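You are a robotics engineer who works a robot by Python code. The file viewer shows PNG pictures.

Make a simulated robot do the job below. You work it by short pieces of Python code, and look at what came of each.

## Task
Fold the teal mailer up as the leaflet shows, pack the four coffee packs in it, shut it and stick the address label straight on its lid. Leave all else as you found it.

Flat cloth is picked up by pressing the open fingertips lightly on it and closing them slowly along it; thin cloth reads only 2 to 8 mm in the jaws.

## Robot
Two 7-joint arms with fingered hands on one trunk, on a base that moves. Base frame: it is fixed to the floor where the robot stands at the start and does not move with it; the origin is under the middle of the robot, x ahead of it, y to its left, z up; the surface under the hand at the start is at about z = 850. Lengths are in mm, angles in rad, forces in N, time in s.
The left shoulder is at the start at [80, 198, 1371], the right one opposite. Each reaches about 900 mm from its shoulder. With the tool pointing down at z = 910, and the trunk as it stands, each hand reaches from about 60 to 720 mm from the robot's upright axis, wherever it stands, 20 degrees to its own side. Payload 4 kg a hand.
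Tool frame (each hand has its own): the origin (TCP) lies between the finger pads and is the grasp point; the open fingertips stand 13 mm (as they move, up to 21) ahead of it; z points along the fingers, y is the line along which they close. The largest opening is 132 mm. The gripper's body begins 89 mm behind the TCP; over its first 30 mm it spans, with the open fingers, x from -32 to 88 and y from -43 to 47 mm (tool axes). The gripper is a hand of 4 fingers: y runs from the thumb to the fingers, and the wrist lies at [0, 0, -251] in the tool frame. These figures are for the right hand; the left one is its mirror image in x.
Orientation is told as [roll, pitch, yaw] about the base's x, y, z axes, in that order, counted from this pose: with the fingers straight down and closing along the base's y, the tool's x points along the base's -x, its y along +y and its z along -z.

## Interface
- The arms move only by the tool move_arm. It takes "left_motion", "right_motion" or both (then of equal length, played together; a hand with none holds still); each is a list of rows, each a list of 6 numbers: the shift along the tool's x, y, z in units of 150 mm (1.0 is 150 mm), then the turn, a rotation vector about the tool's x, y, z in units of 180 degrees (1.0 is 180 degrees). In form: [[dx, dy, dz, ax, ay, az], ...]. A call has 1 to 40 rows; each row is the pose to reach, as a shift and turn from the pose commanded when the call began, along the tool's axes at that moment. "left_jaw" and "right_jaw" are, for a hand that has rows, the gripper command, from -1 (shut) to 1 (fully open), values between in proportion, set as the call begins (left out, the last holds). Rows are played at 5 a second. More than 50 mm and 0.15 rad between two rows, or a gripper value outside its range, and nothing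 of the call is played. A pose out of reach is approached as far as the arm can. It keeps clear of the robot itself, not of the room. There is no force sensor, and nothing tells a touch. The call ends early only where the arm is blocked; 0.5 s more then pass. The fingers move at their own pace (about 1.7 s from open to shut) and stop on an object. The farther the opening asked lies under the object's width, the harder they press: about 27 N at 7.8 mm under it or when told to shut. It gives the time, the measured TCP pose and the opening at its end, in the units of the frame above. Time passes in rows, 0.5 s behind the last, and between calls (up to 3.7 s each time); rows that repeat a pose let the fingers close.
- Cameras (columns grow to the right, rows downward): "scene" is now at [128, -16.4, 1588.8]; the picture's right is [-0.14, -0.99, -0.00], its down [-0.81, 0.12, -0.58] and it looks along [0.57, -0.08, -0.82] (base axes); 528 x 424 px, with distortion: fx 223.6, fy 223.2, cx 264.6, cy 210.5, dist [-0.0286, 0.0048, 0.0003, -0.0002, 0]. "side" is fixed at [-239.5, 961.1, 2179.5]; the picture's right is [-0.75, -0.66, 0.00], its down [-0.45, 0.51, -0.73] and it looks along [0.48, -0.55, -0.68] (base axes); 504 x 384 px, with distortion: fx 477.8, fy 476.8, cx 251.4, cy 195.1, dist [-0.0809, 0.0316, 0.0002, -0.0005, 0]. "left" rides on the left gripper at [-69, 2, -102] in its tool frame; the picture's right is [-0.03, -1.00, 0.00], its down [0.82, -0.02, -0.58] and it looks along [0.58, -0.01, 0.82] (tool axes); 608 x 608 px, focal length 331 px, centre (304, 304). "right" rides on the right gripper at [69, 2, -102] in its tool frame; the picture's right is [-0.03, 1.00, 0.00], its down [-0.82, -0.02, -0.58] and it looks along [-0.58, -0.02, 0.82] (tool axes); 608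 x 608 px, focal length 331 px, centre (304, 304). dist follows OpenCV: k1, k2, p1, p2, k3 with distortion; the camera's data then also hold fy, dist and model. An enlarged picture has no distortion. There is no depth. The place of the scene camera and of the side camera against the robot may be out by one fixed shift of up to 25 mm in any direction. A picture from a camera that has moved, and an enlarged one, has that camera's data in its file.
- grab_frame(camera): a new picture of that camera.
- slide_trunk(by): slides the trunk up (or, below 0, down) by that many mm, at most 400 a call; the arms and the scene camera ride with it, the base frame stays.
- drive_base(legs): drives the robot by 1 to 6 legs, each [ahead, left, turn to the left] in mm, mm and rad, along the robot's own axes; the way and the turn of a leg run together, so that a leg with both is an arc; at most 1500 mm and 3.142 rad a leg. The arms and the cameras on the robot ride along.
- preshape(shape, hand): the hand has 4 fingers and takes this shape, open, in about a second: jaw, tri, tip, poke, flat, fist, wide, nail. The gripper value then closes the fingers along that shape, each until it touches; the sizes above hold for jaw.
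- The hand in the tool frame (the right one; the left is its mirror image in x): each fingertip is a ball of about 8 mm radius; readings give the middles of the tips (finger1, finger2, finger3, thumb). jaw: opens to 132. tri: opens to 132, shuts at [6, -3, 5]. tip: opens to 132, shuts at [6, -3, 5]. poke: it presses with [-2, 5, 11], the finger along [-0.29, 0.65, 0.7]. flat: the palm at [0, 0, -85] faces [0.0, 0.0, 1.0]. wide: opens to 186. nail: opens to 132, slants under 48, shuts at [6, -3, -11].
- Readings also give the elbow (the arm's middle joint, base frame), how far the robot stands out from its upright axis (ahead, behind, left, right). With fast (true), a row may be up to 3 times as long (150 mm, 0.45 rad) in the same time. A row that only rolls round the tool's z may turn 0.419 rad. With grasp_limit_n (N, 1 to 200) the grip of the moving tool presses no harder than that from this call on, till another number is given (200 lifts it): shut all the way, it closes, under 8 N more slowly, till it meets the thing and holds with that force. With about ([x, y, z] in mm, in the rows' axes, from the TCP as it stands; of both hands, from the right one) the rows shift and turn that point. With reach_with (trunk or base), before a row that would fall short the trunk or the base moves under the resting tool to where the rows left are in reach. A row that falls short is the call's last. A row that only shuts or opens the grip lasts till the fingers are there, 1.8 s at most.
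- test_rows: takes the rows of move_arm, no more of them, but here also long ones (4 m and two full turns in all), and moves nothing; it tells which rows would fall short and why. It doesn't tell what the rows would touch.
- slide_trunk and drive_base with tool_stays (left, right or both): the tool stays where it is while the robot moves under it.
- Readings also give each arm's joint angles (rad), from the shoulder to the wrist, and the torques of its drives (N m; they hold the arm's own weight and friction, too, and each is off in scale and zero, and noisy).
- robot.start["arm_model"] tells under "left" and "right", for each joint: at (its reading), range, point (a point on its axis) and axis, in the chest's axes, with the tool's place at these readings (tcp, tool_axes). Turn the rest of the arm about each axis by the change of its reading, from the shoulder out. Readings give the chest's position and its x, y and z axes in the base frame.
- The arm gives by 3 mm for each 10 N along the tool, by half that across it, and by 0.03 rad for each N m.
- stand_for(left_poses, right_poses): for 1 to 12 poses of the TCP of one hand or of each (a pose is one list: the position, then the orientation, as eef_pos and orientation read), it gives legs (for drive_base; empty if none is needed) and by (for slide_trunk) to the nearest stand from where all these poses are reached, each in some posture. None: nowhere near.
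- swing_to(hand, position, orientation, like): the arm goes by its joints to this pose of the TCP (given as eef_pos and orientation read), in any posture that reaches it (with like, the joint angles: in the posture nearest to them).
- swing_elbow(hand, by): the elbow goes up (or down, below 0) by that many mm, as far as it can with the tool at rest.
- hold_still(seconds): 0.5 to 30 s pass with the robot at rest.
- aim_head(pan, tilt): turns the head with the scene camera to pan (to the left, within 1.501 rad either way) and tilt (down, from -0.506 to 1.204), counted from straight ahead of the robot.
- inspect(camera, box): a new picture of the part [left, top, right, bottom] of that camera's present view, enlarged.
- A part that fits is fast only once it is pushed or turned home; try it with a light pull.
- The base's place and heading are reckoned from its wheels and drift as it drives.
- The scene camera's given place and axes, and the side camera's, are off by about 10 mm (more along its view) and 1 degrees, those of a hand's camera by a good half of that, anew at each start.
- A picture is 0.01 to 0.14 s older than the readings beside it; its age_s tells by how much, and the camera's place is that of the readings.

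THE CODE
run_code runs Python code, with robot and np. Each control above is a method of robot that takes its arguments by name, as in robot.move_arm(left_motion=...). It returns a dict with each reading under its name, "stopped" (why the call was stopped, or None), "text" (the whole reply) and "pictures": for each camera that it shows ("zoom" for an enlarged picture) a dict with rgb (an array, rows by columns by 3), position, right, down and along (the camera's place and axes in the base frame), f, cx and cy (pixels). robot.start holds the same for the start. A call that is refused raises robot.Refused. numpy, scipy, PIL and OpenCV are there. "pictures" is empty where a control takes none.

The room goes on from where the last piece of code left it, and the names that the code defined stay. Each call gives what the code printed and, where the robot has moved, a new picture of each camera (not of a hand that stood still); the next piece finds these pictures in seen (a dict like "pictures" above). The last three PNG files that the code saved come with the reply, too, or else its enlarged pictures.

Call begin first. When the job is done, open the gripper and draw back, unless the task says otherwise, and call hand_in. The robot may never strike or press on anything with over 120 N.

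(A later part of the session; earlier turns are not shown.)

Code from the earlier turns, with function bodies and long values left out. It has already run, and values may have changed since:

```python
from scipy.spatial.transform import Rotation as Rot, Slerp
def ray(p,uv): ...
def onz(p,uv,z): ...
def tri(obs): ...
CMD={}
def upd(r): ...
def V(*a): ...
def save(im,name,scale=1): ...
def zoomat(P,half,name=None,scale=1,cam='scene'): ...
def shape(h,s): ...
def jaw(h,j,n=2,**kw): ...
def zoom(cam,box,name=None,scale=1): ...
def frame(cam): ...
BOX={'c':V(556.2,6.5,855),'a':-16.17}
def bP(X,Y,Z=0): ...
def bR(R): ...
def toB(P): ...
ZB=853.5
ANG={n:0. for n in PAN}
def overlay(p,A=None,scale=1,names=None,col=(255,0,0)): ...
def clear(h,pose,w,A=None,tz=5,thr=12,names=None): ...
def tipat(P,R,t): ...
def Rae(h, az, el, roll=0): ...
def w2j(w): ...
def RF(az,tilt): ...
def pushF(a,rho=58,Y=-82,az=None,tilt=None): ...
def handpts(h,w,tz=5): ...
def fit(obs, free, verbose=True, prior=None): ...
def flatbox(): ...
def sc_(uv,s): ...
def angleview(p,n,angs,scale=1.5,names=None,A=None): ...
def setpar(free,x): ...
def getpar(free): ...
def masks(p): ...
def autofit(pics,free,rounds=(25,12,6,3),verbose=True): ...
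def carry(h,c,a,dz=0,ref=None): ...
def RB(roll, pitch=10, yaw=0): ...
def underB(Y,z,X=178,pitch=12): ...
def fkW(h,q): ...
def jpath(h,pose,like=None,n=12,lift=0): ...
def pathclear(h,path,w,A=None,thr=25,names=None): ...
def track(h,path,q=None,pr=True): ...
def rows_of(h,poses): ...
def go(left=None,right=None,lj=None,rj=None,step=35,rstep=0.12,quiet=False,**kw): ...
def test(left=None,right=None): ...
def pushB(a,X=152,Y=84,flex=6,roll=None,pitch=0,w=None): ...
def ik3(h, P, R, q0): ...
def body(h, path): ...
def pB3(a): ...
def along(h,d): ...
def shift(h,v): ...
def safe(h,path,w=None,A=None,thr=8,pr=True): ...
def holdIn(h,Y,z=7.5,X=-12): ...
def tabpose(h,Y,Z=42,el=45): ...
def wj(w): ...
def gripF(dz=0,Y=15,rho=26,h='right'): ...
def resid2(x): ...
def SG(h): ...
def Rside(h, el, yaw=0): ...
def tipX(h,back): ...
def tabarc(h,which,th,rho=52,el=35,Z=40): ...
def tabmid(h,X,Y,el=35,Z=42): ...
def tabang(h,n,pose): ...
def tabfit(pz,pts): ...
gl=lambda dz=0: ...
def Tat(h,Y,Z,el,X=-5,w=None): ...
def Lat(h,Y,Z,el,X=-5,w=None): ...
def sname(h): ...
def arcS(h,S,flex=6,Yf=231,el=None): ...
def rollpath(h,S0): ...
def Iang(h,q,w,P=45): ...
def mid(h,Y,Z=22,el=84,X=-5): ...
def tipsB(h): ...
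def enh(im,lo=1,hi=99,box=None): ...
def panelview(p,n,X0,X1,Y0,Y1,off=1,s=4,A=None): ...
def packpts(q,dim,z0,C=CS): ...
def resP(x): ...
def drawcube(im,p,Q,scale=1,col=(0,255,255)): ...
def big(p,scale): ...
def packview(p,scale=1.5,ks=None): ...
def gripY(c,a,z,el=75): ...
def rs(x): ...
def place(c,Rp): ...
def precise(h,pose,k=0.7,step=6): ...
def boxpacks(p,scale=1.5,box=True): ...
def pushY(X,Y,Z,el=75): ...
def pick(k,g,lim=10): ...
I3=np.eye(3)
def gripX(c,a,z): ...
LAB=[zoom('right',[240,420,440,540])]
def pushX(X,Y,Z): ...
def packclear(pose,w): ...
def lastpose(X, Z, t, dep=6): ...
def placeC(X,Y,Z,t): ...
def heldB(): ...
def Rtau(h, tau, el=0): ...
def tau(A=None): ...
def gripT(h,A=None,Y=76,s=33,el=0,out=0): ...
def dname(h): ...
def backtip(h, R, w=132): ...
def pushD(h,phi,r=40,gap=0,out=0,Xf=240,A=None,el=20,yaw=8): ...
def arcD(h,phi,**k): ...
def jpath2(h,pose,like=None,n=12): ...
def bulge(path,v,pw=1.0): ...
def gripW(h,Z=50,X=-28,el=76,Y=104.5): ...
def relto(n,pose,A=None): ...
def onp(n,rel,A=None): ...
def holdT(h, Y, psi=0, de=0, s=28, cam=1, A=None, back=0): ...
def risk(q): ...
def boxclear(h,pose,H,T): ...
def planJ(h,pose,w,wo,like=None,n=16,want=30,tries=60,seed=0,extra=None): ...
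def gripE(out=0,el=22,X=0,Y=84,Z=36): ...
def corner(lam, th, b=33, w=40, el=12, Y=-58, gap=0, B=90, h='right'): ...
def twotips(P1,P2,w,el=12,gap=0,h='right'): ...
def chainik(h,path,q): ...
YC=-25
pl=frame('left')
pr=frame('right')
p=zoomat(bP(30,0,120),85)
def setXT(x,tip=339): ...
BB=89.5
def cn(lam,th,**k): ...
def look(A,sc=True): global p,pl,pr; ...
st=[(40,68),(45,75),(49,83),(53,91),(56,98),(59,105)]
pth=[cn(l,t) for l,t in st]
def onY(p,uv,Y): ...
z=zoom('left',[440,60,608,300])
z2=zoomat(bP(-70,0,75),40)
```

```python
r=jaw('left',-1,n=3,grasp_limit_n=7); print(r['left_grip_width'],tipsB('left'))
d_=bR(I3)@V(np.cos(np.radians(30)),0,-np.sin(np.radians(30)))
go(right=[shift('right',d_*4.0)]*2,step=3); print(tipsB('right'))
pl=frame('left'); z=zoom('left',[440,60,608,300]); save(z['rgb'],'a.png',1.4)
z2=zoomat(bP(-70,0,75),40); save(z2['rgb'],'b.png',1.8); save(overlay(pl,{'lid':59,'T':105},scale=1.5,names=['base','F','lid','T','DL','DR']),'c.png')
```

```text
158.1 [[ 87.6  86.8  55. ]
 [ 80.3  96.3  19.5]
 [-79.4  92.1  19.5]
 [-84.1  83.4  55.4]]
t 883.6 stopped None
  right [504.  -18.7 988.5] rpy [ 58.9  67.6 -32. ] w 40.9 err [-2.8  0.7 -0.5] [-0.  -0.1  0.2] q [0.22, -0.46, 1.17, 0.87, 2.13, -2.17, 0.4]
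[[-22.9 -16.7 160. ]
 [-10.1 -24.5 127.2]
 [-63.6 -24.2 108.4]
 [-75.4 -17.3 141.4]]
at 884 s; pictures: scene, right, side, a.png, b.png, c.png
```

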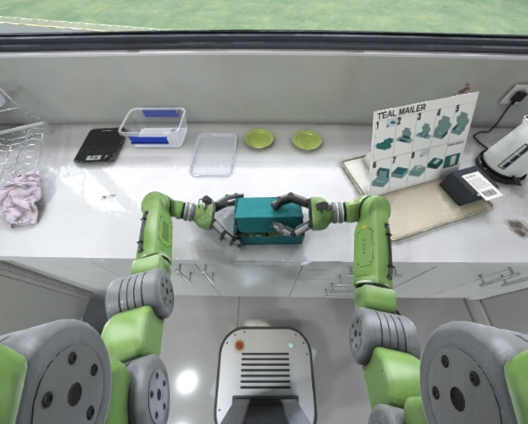

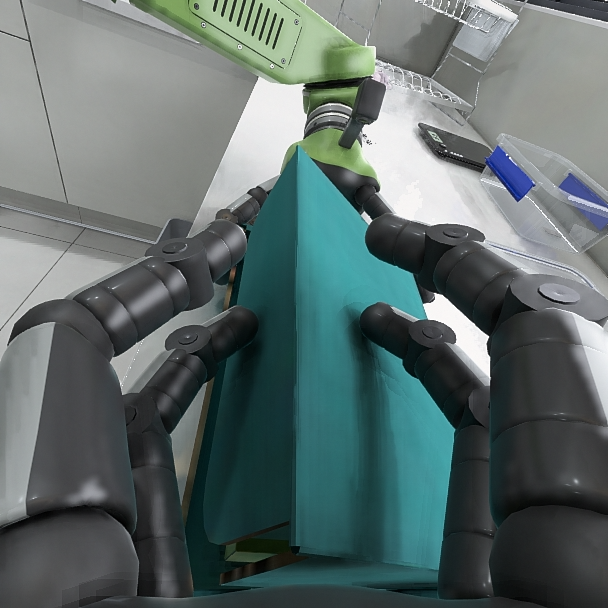

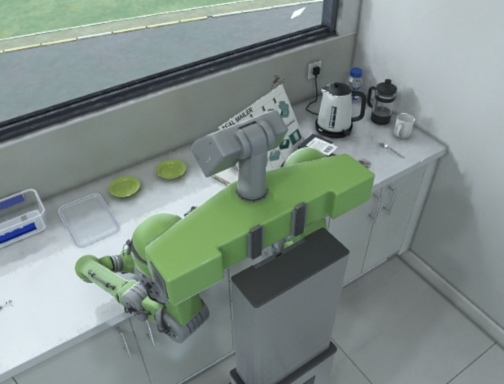

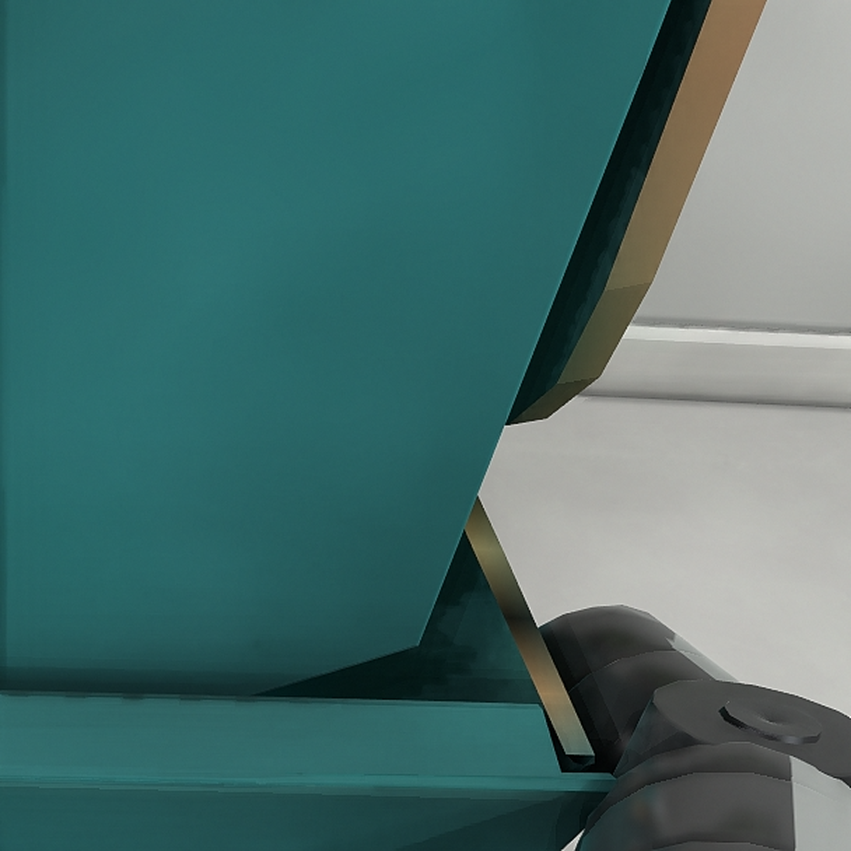

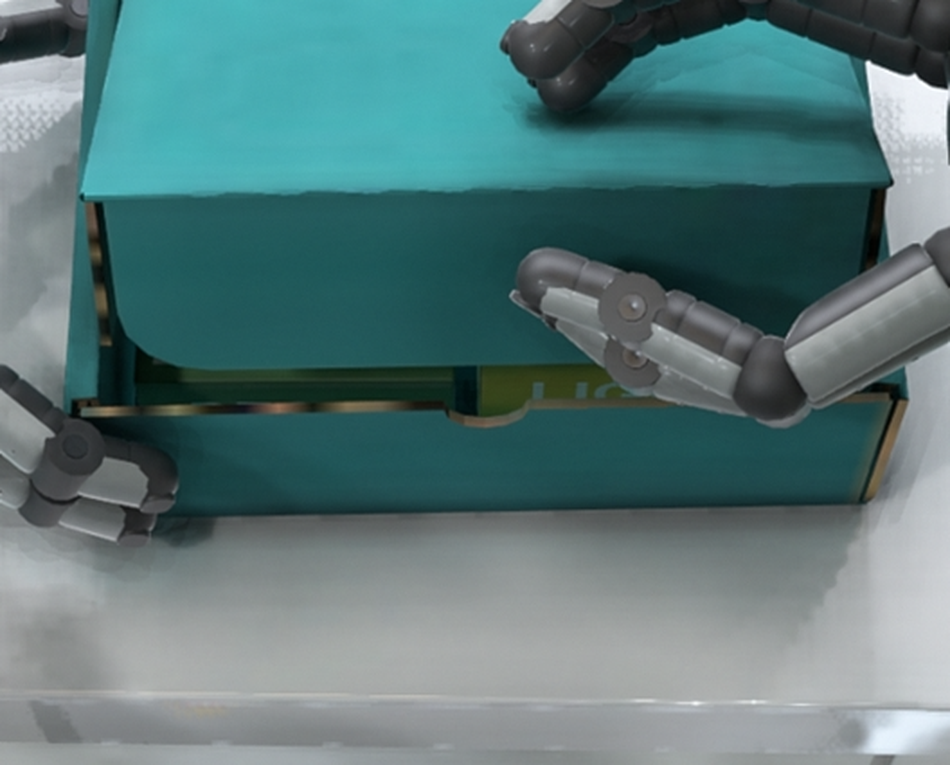

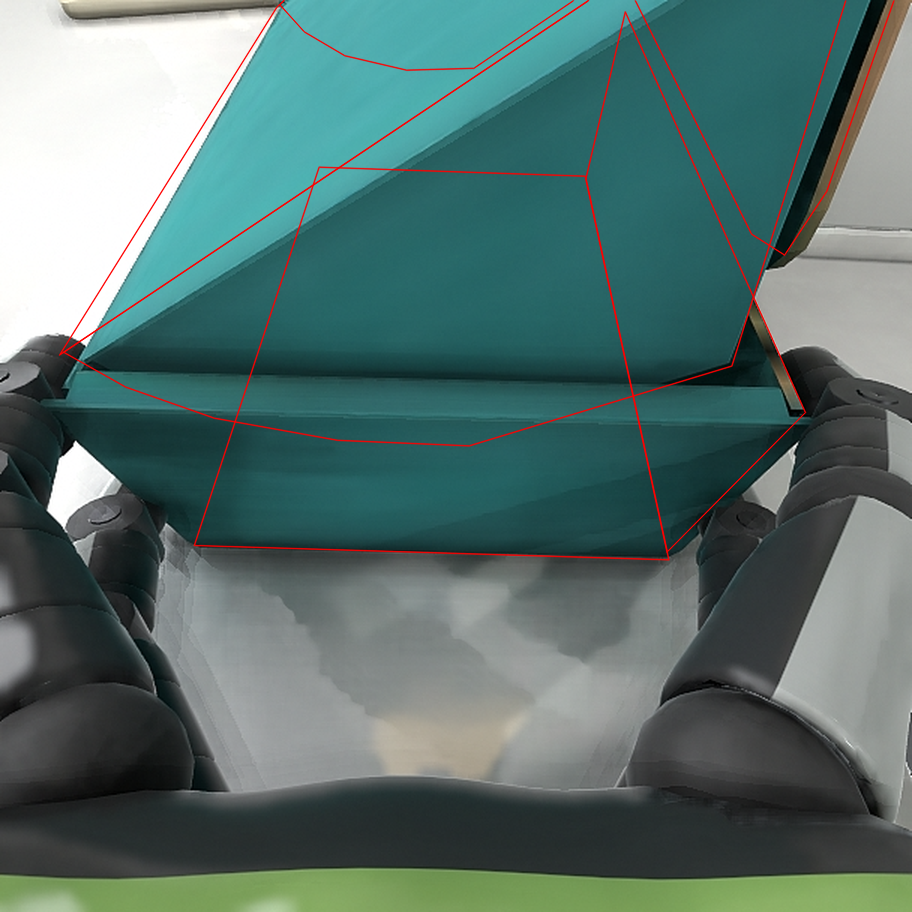

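```python
BOX['a']+=1.0; BOX['c'][:2]+=(1.5,0)
HG=V(69,0,67.5)
def aboutH(pose,deg):
    c=bP(*HG); D=Rot.from_rotvec(-(bR(I3)@V(0,1,0))*np.radians(deg)).as_matrix(); return (c+D@(pose[0]-c),D@pose[1])
c0=CMD['right']; print(toB(aboutH(c0,7)[0]),toB(c0[0]))
pth=[aboutH(c0,d) for d in (2,4,6,7)]; safe('right',pth)
go(right=pth,step=3); print(tipsB('right'))
pl=frame('left'); z=zoom('left',[440,60,608,300]); save(z['rgb'],'a.png',1.4)
z2=zoomat(bP(-70,0,75),40); save(z2['rgb'],'b.png',1.8)
```

```text
[-50.  -25.4 121.4] [-42.6 -25.4 135.5]
right body (-0.08, [0.24, -0.48, 1.15, 0.87, 2.11, -2.13, 0.21]) clear 
t 885.5 stopped None
  right [497.9 -20.2 976.6] rpy [ 66.6  61.9 -24.9] w 40.8 err [-1.5 -0.6  1.7] [-0.1  0.4  0.4] q [0.24, -0.48, 1.13, 0.91, 2.12, -2.14, 0.24]
[[-33.8 -17.5 150.3]
 [-17.6 -25.5 119.1]
 [-68.5 -24.5  94.3]
 [-83.9 -17.4 125.8]]
at 885 s; pictures: scene, right, side, a.png, b.png
```

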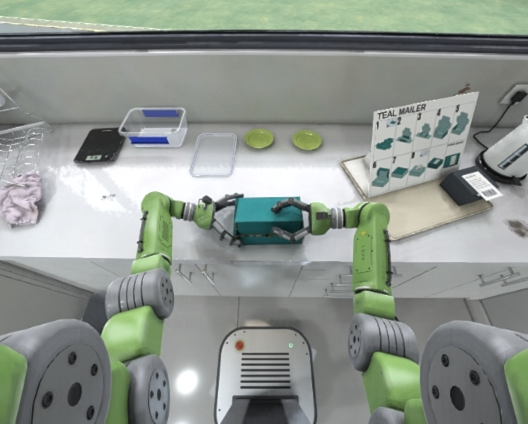

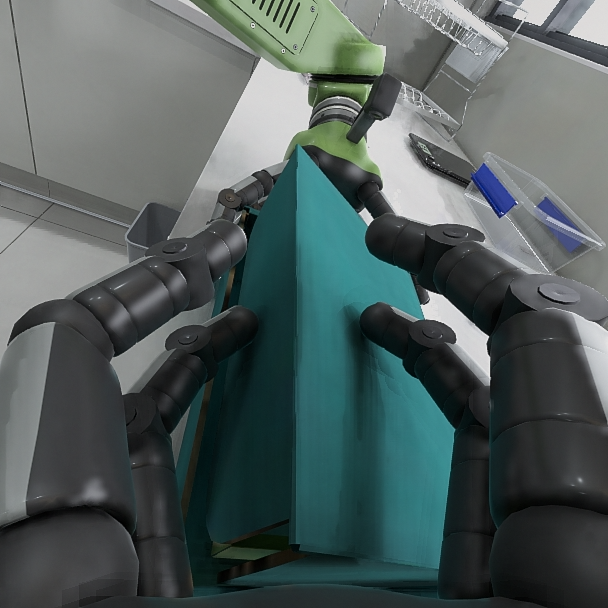

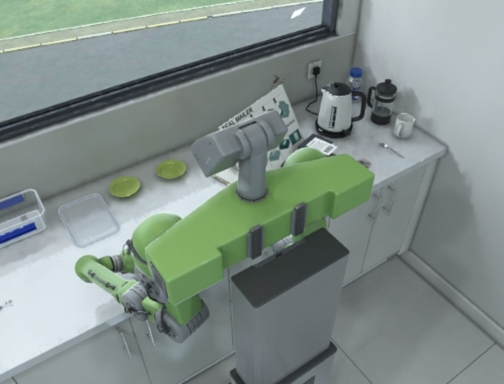

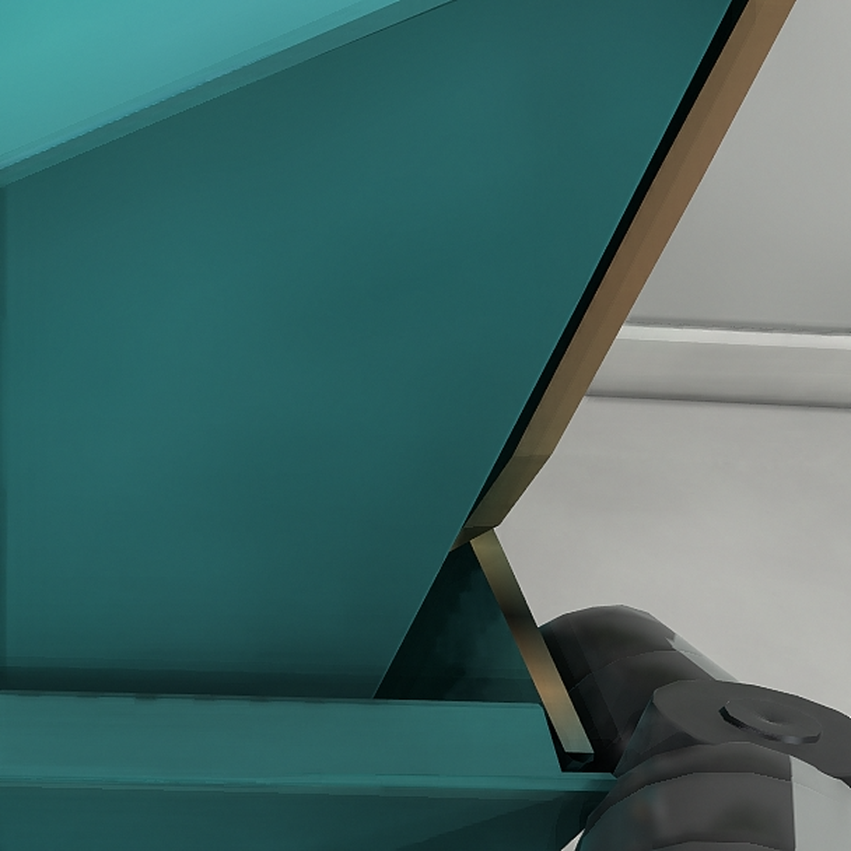

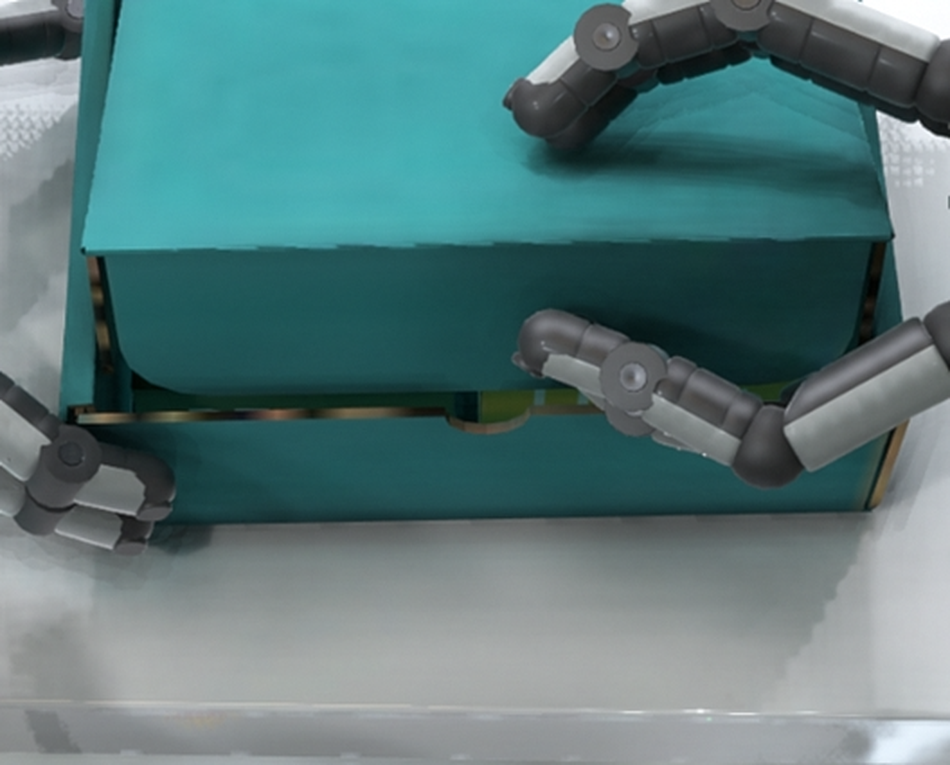

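```python
c1=aboutH(c0,11)
T1=V(-18,28,5); T2=V(-18,-28,5)
cand=[c1[0]+c1[1]@t for t in (T1,T2)]; iP1=int(np.argmax([toB(c)[0] for c in cand])); TP1=(T1,T2)[iP1]; P1=cand[iP1]
print(toB(P1),toB(cand[1-iP1]))
def rotP1(pose,deg):
    c=pose[0]+pose[1]@TP1; D=Rot.from_rotvec((bR(I3)@V(0,1,0))*np.radians(deg)).as_matrix(); return (c+D@(pose[0]-c),D@pose[1])
pth=[aboutH(c0,9),c1]+[rotP1(c1,d) for d in (8,16,24,32)]
for q in pth: print(np.round(toB(q[0]+q[1]@TP1)),np.round(toB(q[0]+q[1]@(T1+T2-TP1))),clear('right',q,40,{'B':91,'lid':69,'T':102},thr=10))
safe('right',pth)
go(right=pth,step=3,rstep=0.04); print(tipsB('right'))
pl=frame('left'); z=zoom('left',[440,60,608,300]); save(z['rgb'],'a.png',1.4)
z2=zoomat(bP(-50,0,75),45); save(z2['rgb'],'b.png',1.8)
```

```text
[-19.9 -24.8 110.8] [-68.4 -23.9  82.8]
[-18. -25. 114.] [-68. -24.  88.] {'F': (8.8, -5), 'lid': (4.5, 4), 'T': (-5.4, 4)}
[-20. -25. 111.] [-68. -24.  83.] {'F': (4.2, -2), 'lid': (1.0, 4), 'T': (-5.5, 4)}
[-20. -25. 111.] [-72. -24.  90.] {'lid': (1.0, 4), 'T': (-1.1, 4)}
[-20. -25. 111.] [-74. -24.  97.] {'lid': (1.0, 4), 'T': (2.3, 4)}
[-20. -25. 111.] [-76. -24. 105.] {'lid': (1.0, 4), 'T': (4.7, 4)}
[-20. -25. 111.] [-76. -24. 113.] {'lid': (1.0, 4), 'T': (6.1, 4)}
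right body (-0.07, [0.24, -0.49, 1.12, 0.89, 2.11, -2.11, 0.12]) clear 
t 889.9 stopped None
  right [501.1 -18.8 985.8] rpy [ -8.7  77.3 -97.6] w 40.5 err [-1.   0.7  1.8] [-0.2 -0.1 -0.1] q [0.22, -0.43, 1.24, 0.75, 2.15, -2.25, 0.77]
[[-19.9 -16.4 148.2]
 [-21.7 -24.3 113.4]
 [-76.6 -23.1 114.6]
 [-75.6 -15.8 149.6]]
at 890 s; pictures: scene, right, side, a.png, b.png
```

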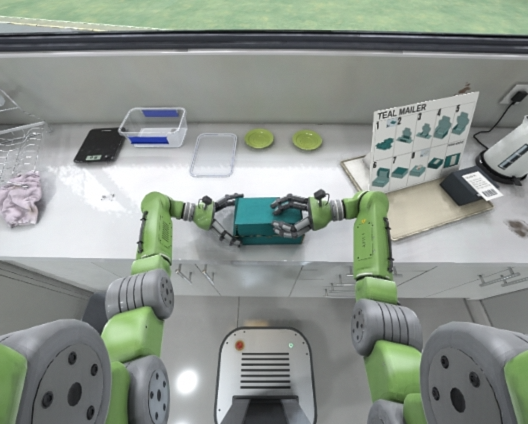

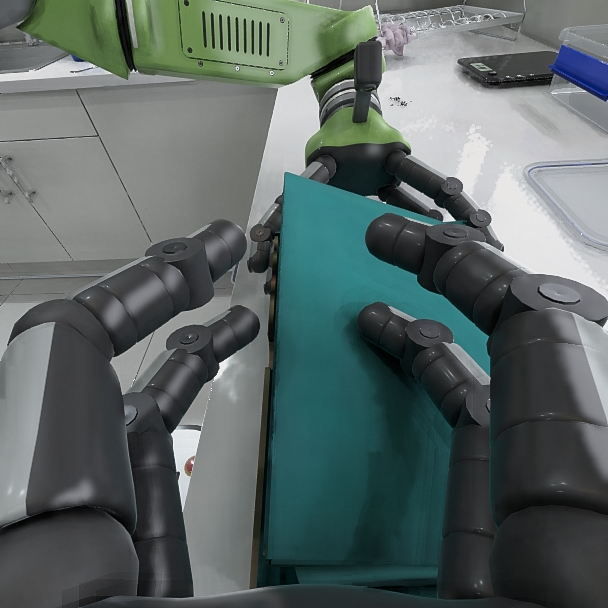

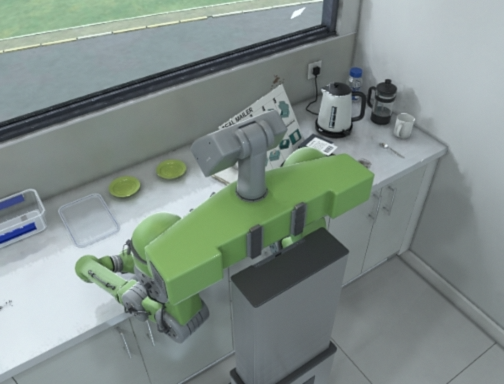

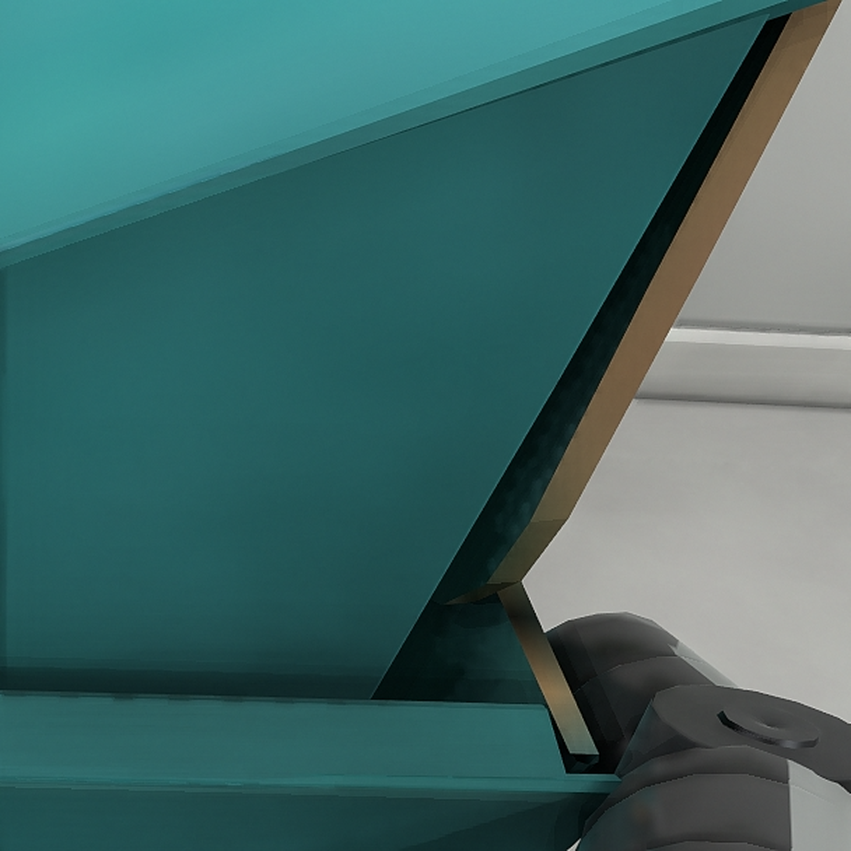

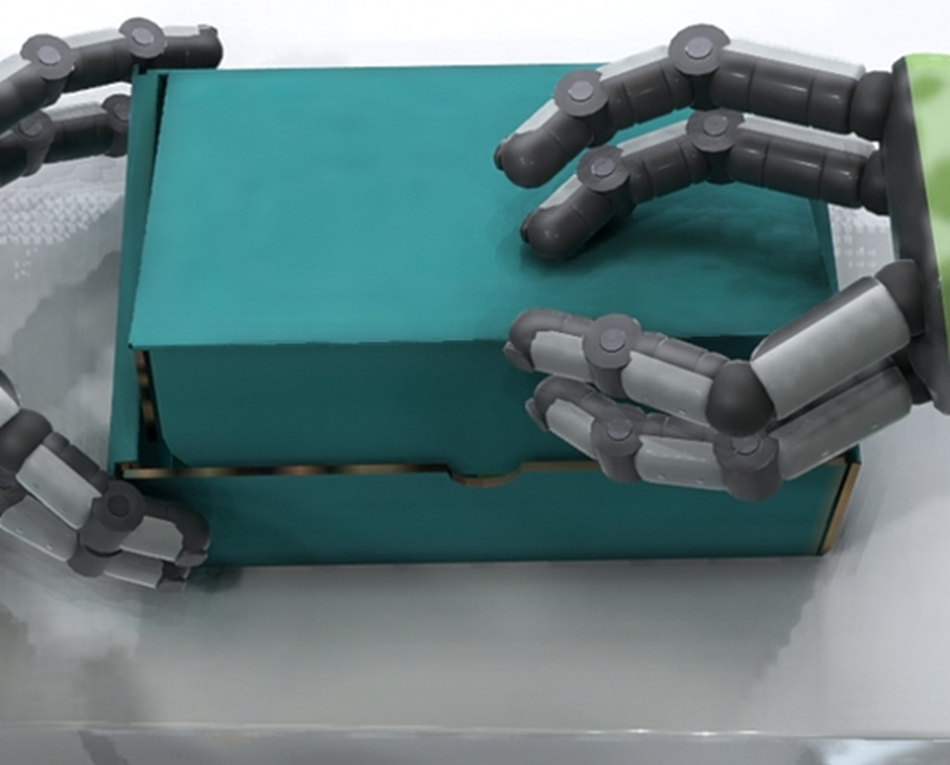

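```python
Rp=CMD['right'][1]
def pressL(up,rad=101,Y=-25,dz=0):
    a=np.radians(up); return tipat(bP(HG[0]-rad*np.cos(a)+9*np.sin(a),Y,HG[2]+rad*np.sin(a)+9*np.cos(a)+dz),Rp,TP1)
pth=[pressL(u) for u in (18,14,10,7)]; safe('right',pth+[pressL(0,dz=-4)])
go(right=pth,step=3); print(tipsB('right'))
z2=zoomat(bP(-30,0,75),45); save(z2['rgb'],'a.png',1.8)
r=jaw('left',1,n=6,grasp_limit_n=200); print(tipsB('left'))
z2=zoomat(bP(-30,0,75),45); save(z2['rgb'],'b.png',1.8)
```

```text
right body (-0.13, [0.23, -0.43, 1.23, 0.72, 2.15, -2.26, 0.74]) clear 
t 892.3 stopped None
  right [492.9 -19.4 963.9] rpy [ -8.4  77.3 -97.4] w 40.7 err [1.  0.7 2. ] [-0.2 -0.2 -0.2] q [0.22, -0.44, 1.2, 0.74, 2.14, -2.24, 0.72]
[[-28.2 -16.7 126.3]
 [-30.  -24.7  91.5]
 [-84.8 -23.3  92.7]
 [-83.9 -16.  127.7]]
[[ 101.8   95.9   57.5]
 [ 103.1  109.9   24. ]
 [-102.   109.    24.3]
 [ -99.7   96.7   58. ]]
at 895 s; pictures: scene, right, left, side, a.png, b.png
```

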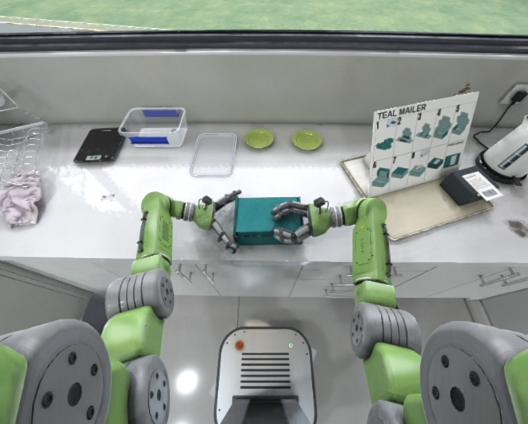

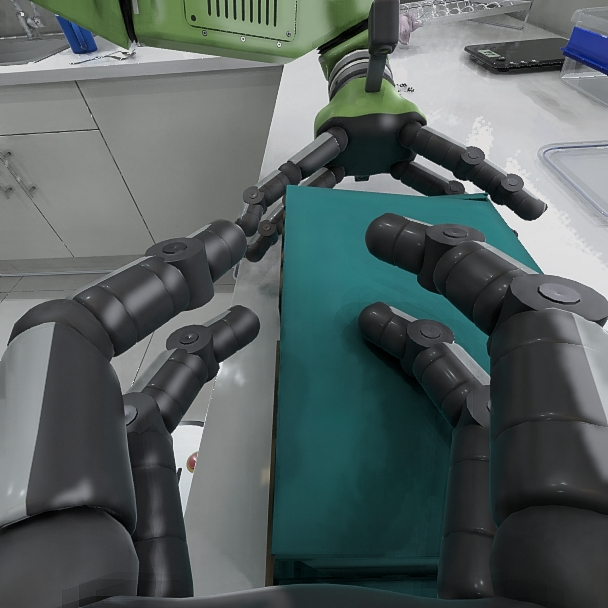

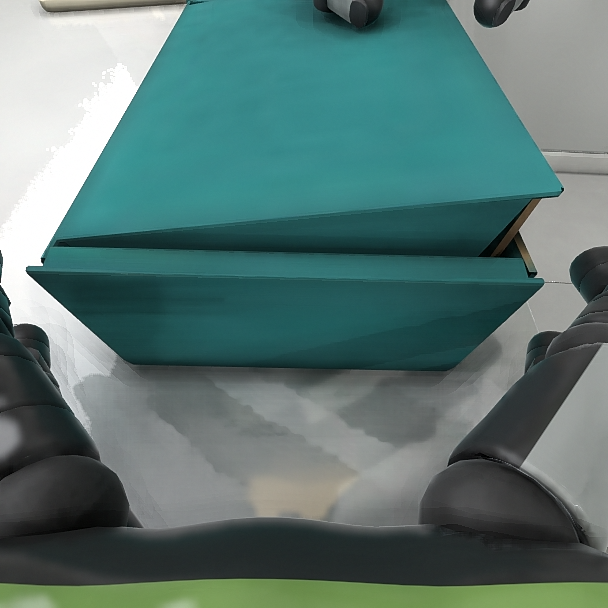

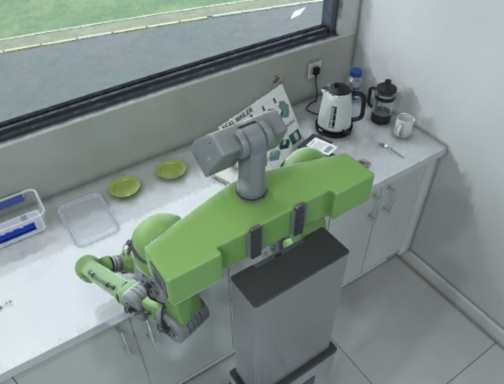

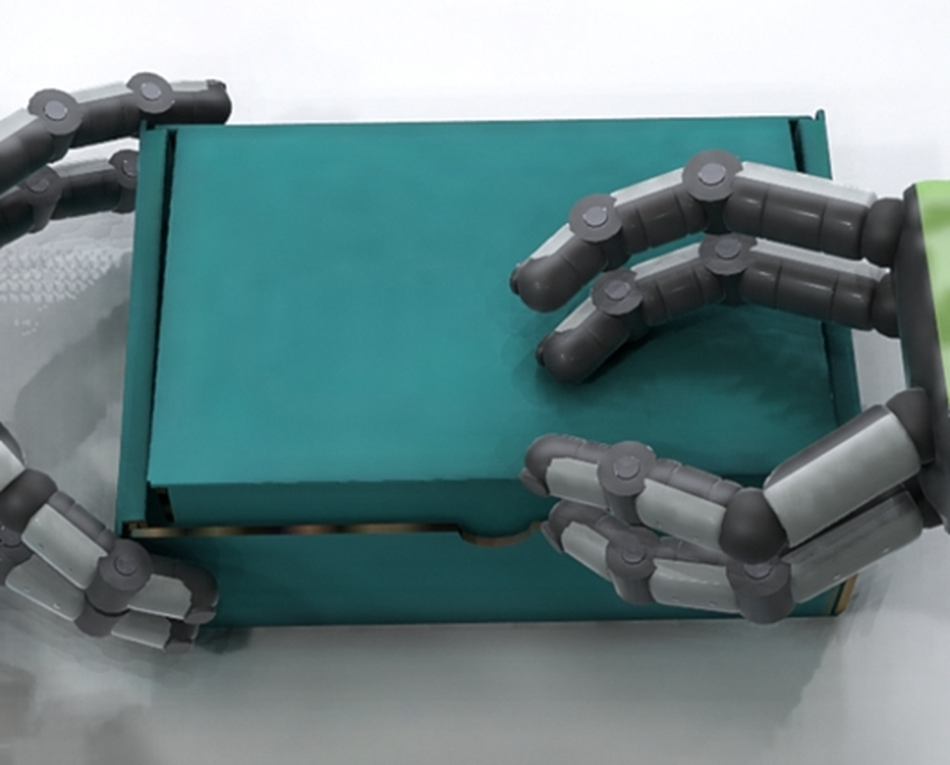

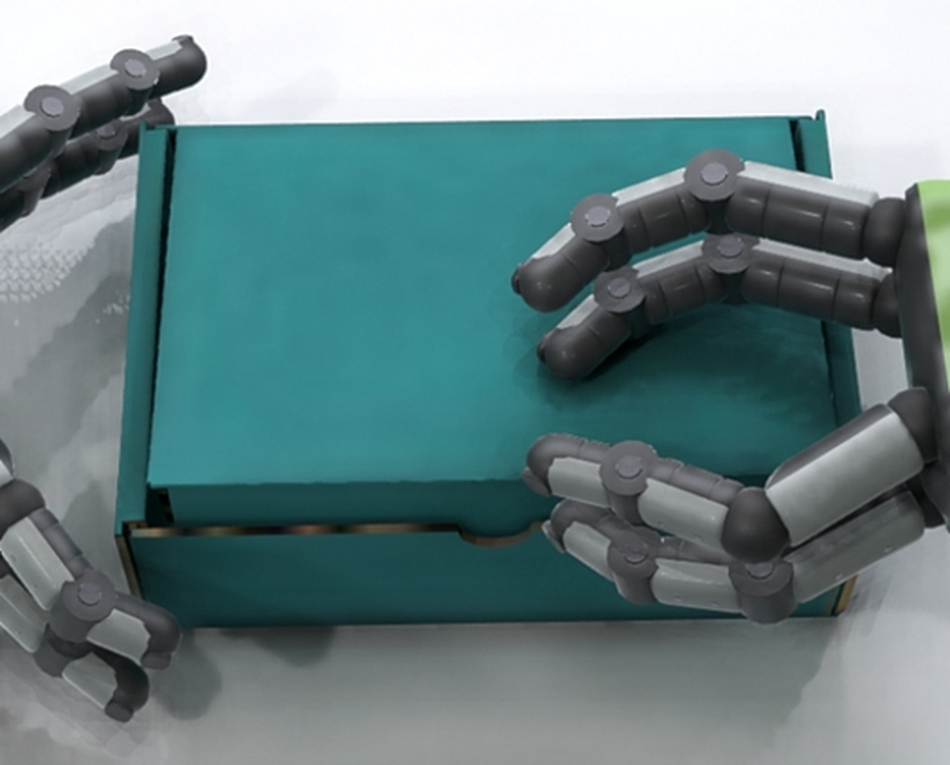

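```python
go(right=[pressL(4),pressL(2),pressL(0,dz=-2.5),pressL(0,dz=-2.5)],step=2.5); print(tipsB('right'))
z2=zoomat(bP(-30,0,75),45); save(z2['rgb'],'b.png',1.8)
pl=frame('left'); save(pl['rgb'],'a.png',1.5)
```

```text
t 896.6 stopped None
  right [489.1 -21.1 949.5] rpy [ -8.4  77.4 -97.4] w 40.8 err [-0.9 -1.   2.4] [-0.1 -0.2 -0.2] q [0.23, -0.43, 1.16, 0.73, 2.12, -2.24, 0.67]
[[-32.  -18.4 111.9]
 [-32.7 -26.   76.3]
 [-88.7 -24.8  78.3]
 [-87.7 -17.6 113.3]]
at 897 s; pictures: scene, right, side, b.png, a.png
```

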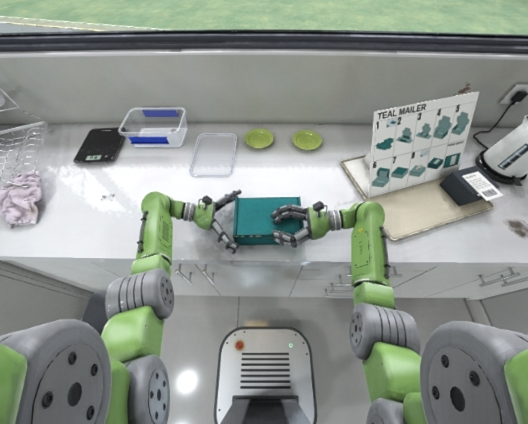

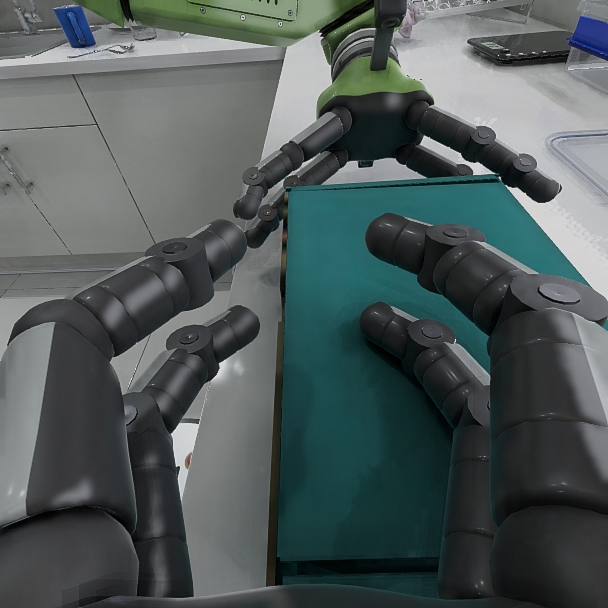

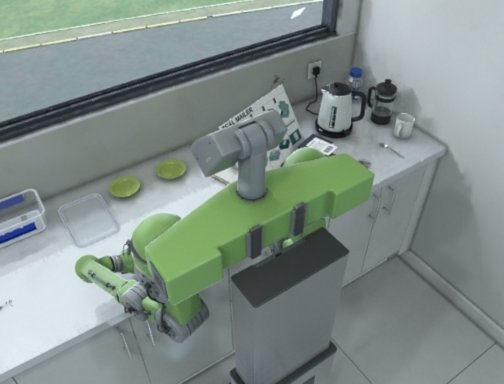

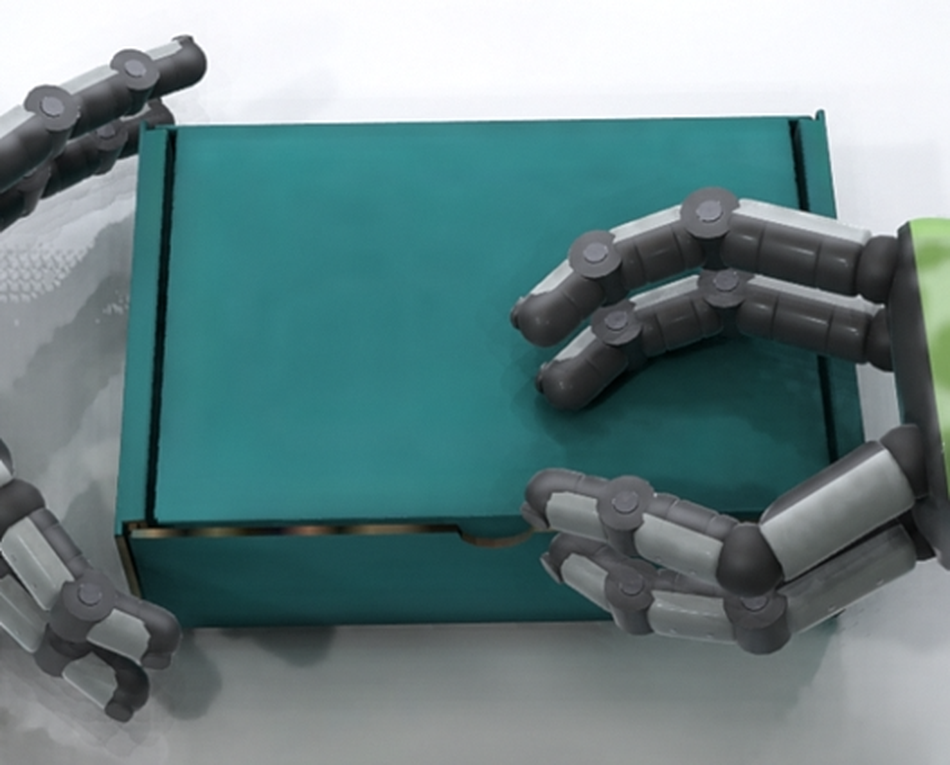

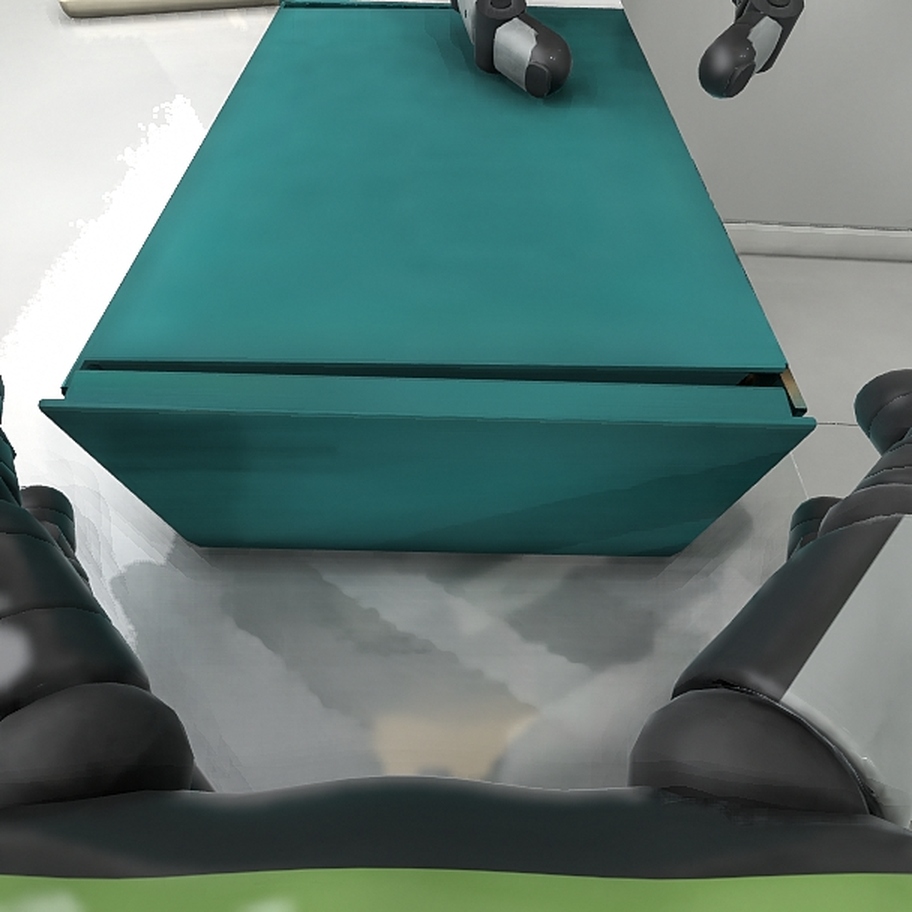

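```python
go(right=[pressL(0,dz=-4),pressL(0,dz=-5.5),pressL(0,dz=-5.5)],step=2); print(tipsB('right'))
upd(robot.hold_still(seconds=3))
pl=frame('left'); save(pl['rgb'],'a.png',1.5)
go(right=[pressL(0,dz=d) for d in (-2,1,4,7,10,10)],step=2); print(tipsB('right'))
pl=frame('left'); save(pl['rgb'],'b.png',1.5)
```

```text
t 897.4 stopped None
  right [489.7 -18.8 946.3] rpy [ -8.7  77.4 -97.6] w 40.7 err [-0.3  1.4  2.2] [-0.1 -0.1 -0. ] q [0.23, -0.42, 1.15, 0.73, 2.12, -2.23, 0.66]
[[-31.3 -16.  108.7]
 [-32.  -23.6  73.1]
 [-88.  -22.6  75.1]
 [-87.  -15.4 110.1]]
t 903.1 stopped None
  right [489.3 -18.2 959.9] rpy [ -9.1  77.2 -98. ] w 40.7 err [-0.8  2.   0.3] [-0.3 -0.  -0.1] q [0.22, -0.45, 1.2, 0.75, 2.13, -2.24, 0.71]
[[-31.7 -15.3 122.2]
 [-32.5 -23.1  86.6]
 [-88.5 -22.   88.8]
 [-87.4 -14.7 123.7]]
at 903 s; pictures: scene, right, side, a.png, b.png
```

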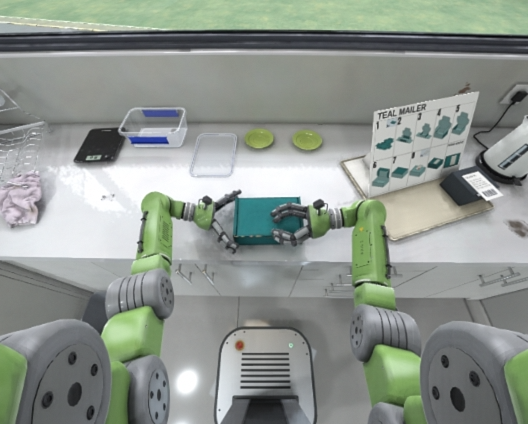

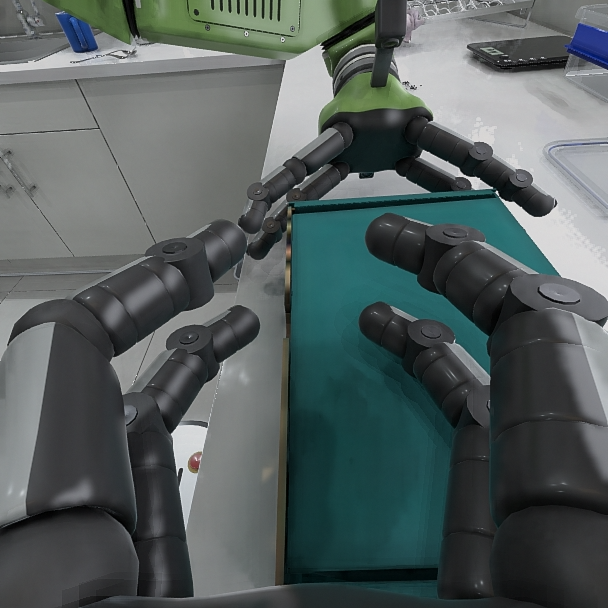

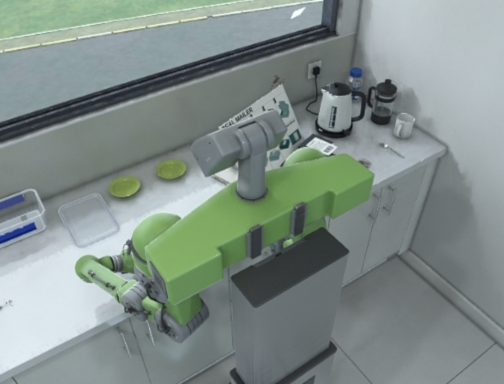

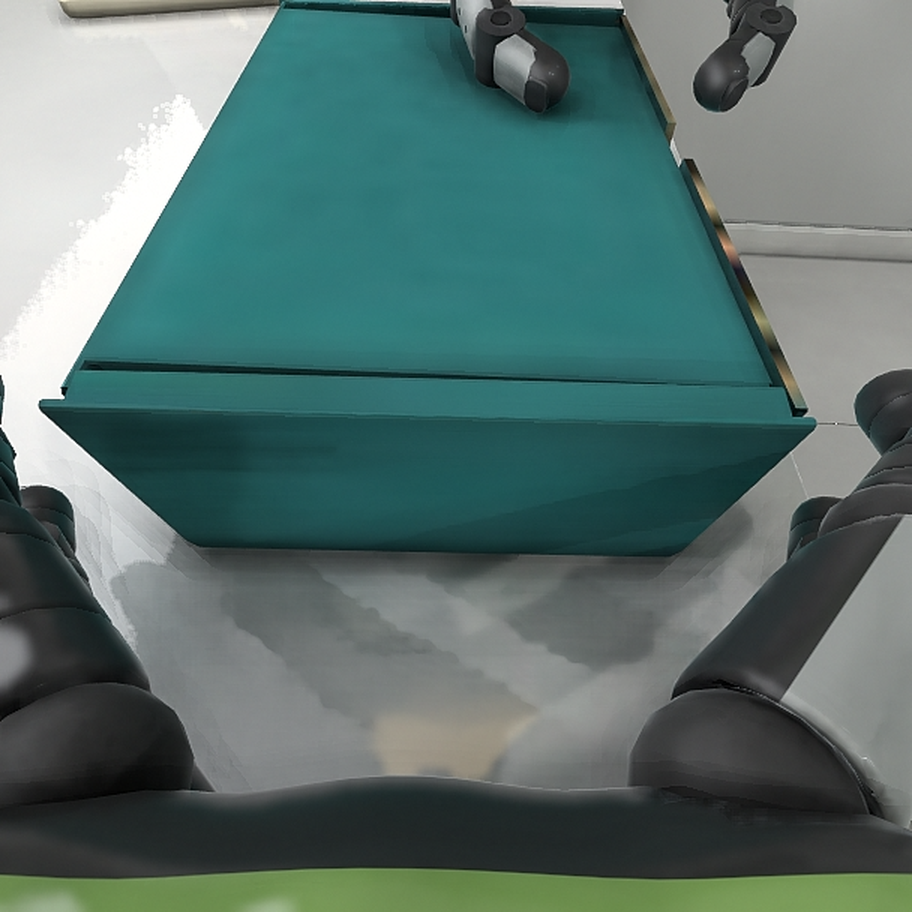

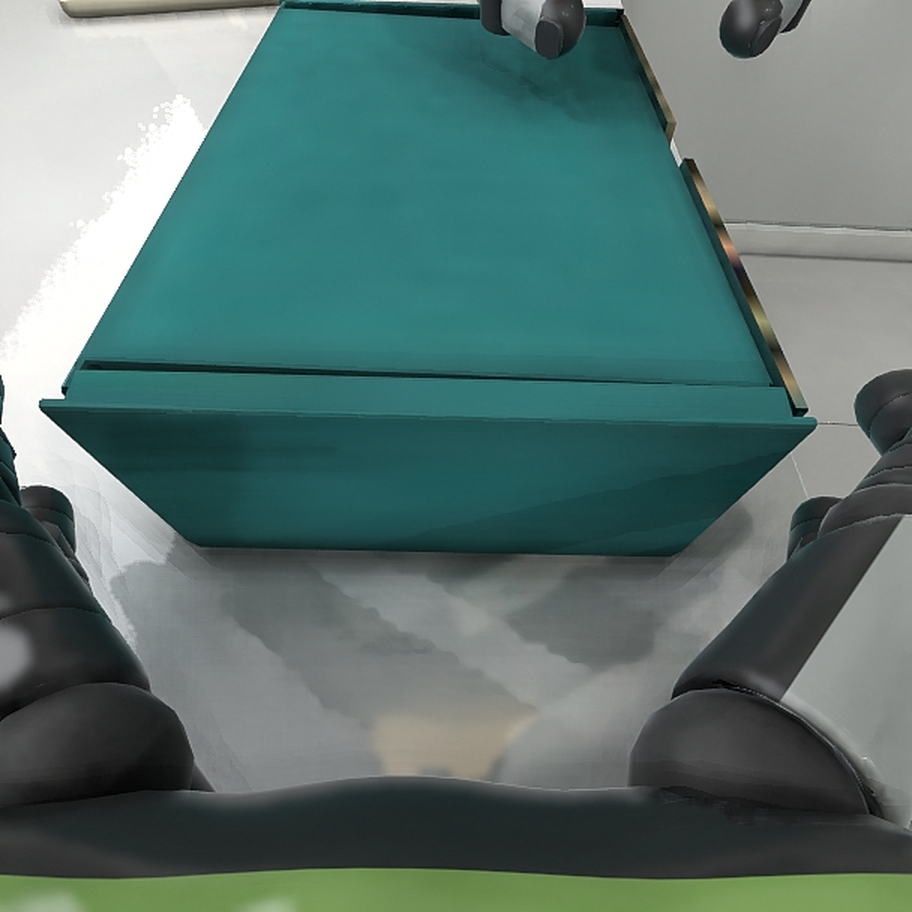

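```python
ANG.update(B=91,lid=90.3,T=89,F=90.5,DL=87,DR=87)
o=shift('right',(0,-60,25)); ol=along('left',-80)
safe('right',o); safe('left',ol)
go(right=o,left=ol,step=15)
r=shape('left','jaw')
pl=frame('left'); pr=frame('right'); p=zoomat(bP(0,0,50),55)
autofit([p,pl,pr],['x','y','a'],rounds=(6,4,3))
save(overlay(p,scale=1.8,names=['base','lid','F','PL','PR']),'a.png')
save(LAB[0]['rgb'],'b.png',1.6); save(LAB[1]['rgb'],'c.png',1.6); print([q['rgb'].shape for q in LAB])
```

```text
right body (-0.14, [0.31, -0.41, 1.21, 0.71, 2.23, -2.39, 0.81]) clear 
left body (-0.45, [0.36, -0.09, 1.08, 0.38, 1.92, -2.25, 0.49]) clear 
t 904.7 stopped None
  left [542.8 170.3 921.4] rpy [ -0.3 -68.1 -87.9] w 184.9 err [-2.2 -1.   1. ] [-0.1  0.1  0.1] q [0.44, -0.07, 1.15, 0.29, 1.99, -2.38, 0.55]
  right [490.  -77.6 984.6] rpy [ -9.1  77.2 -98. ] w 40.7 err [-0.   2.5 -0. ] [-0.3 -0.  -0.2] q [0.37, -0.42, 1.29, 0.65, 2.32, -2.52, 0.89]
{'x': 548.2, 'y': 6.7, 'a': 1.3} n 464 med 1.32
[(608, 608, 3), (608, 608, 3)]
at 906 s; pictures: scene, right, left, side, a.png, b.png, c.png
```

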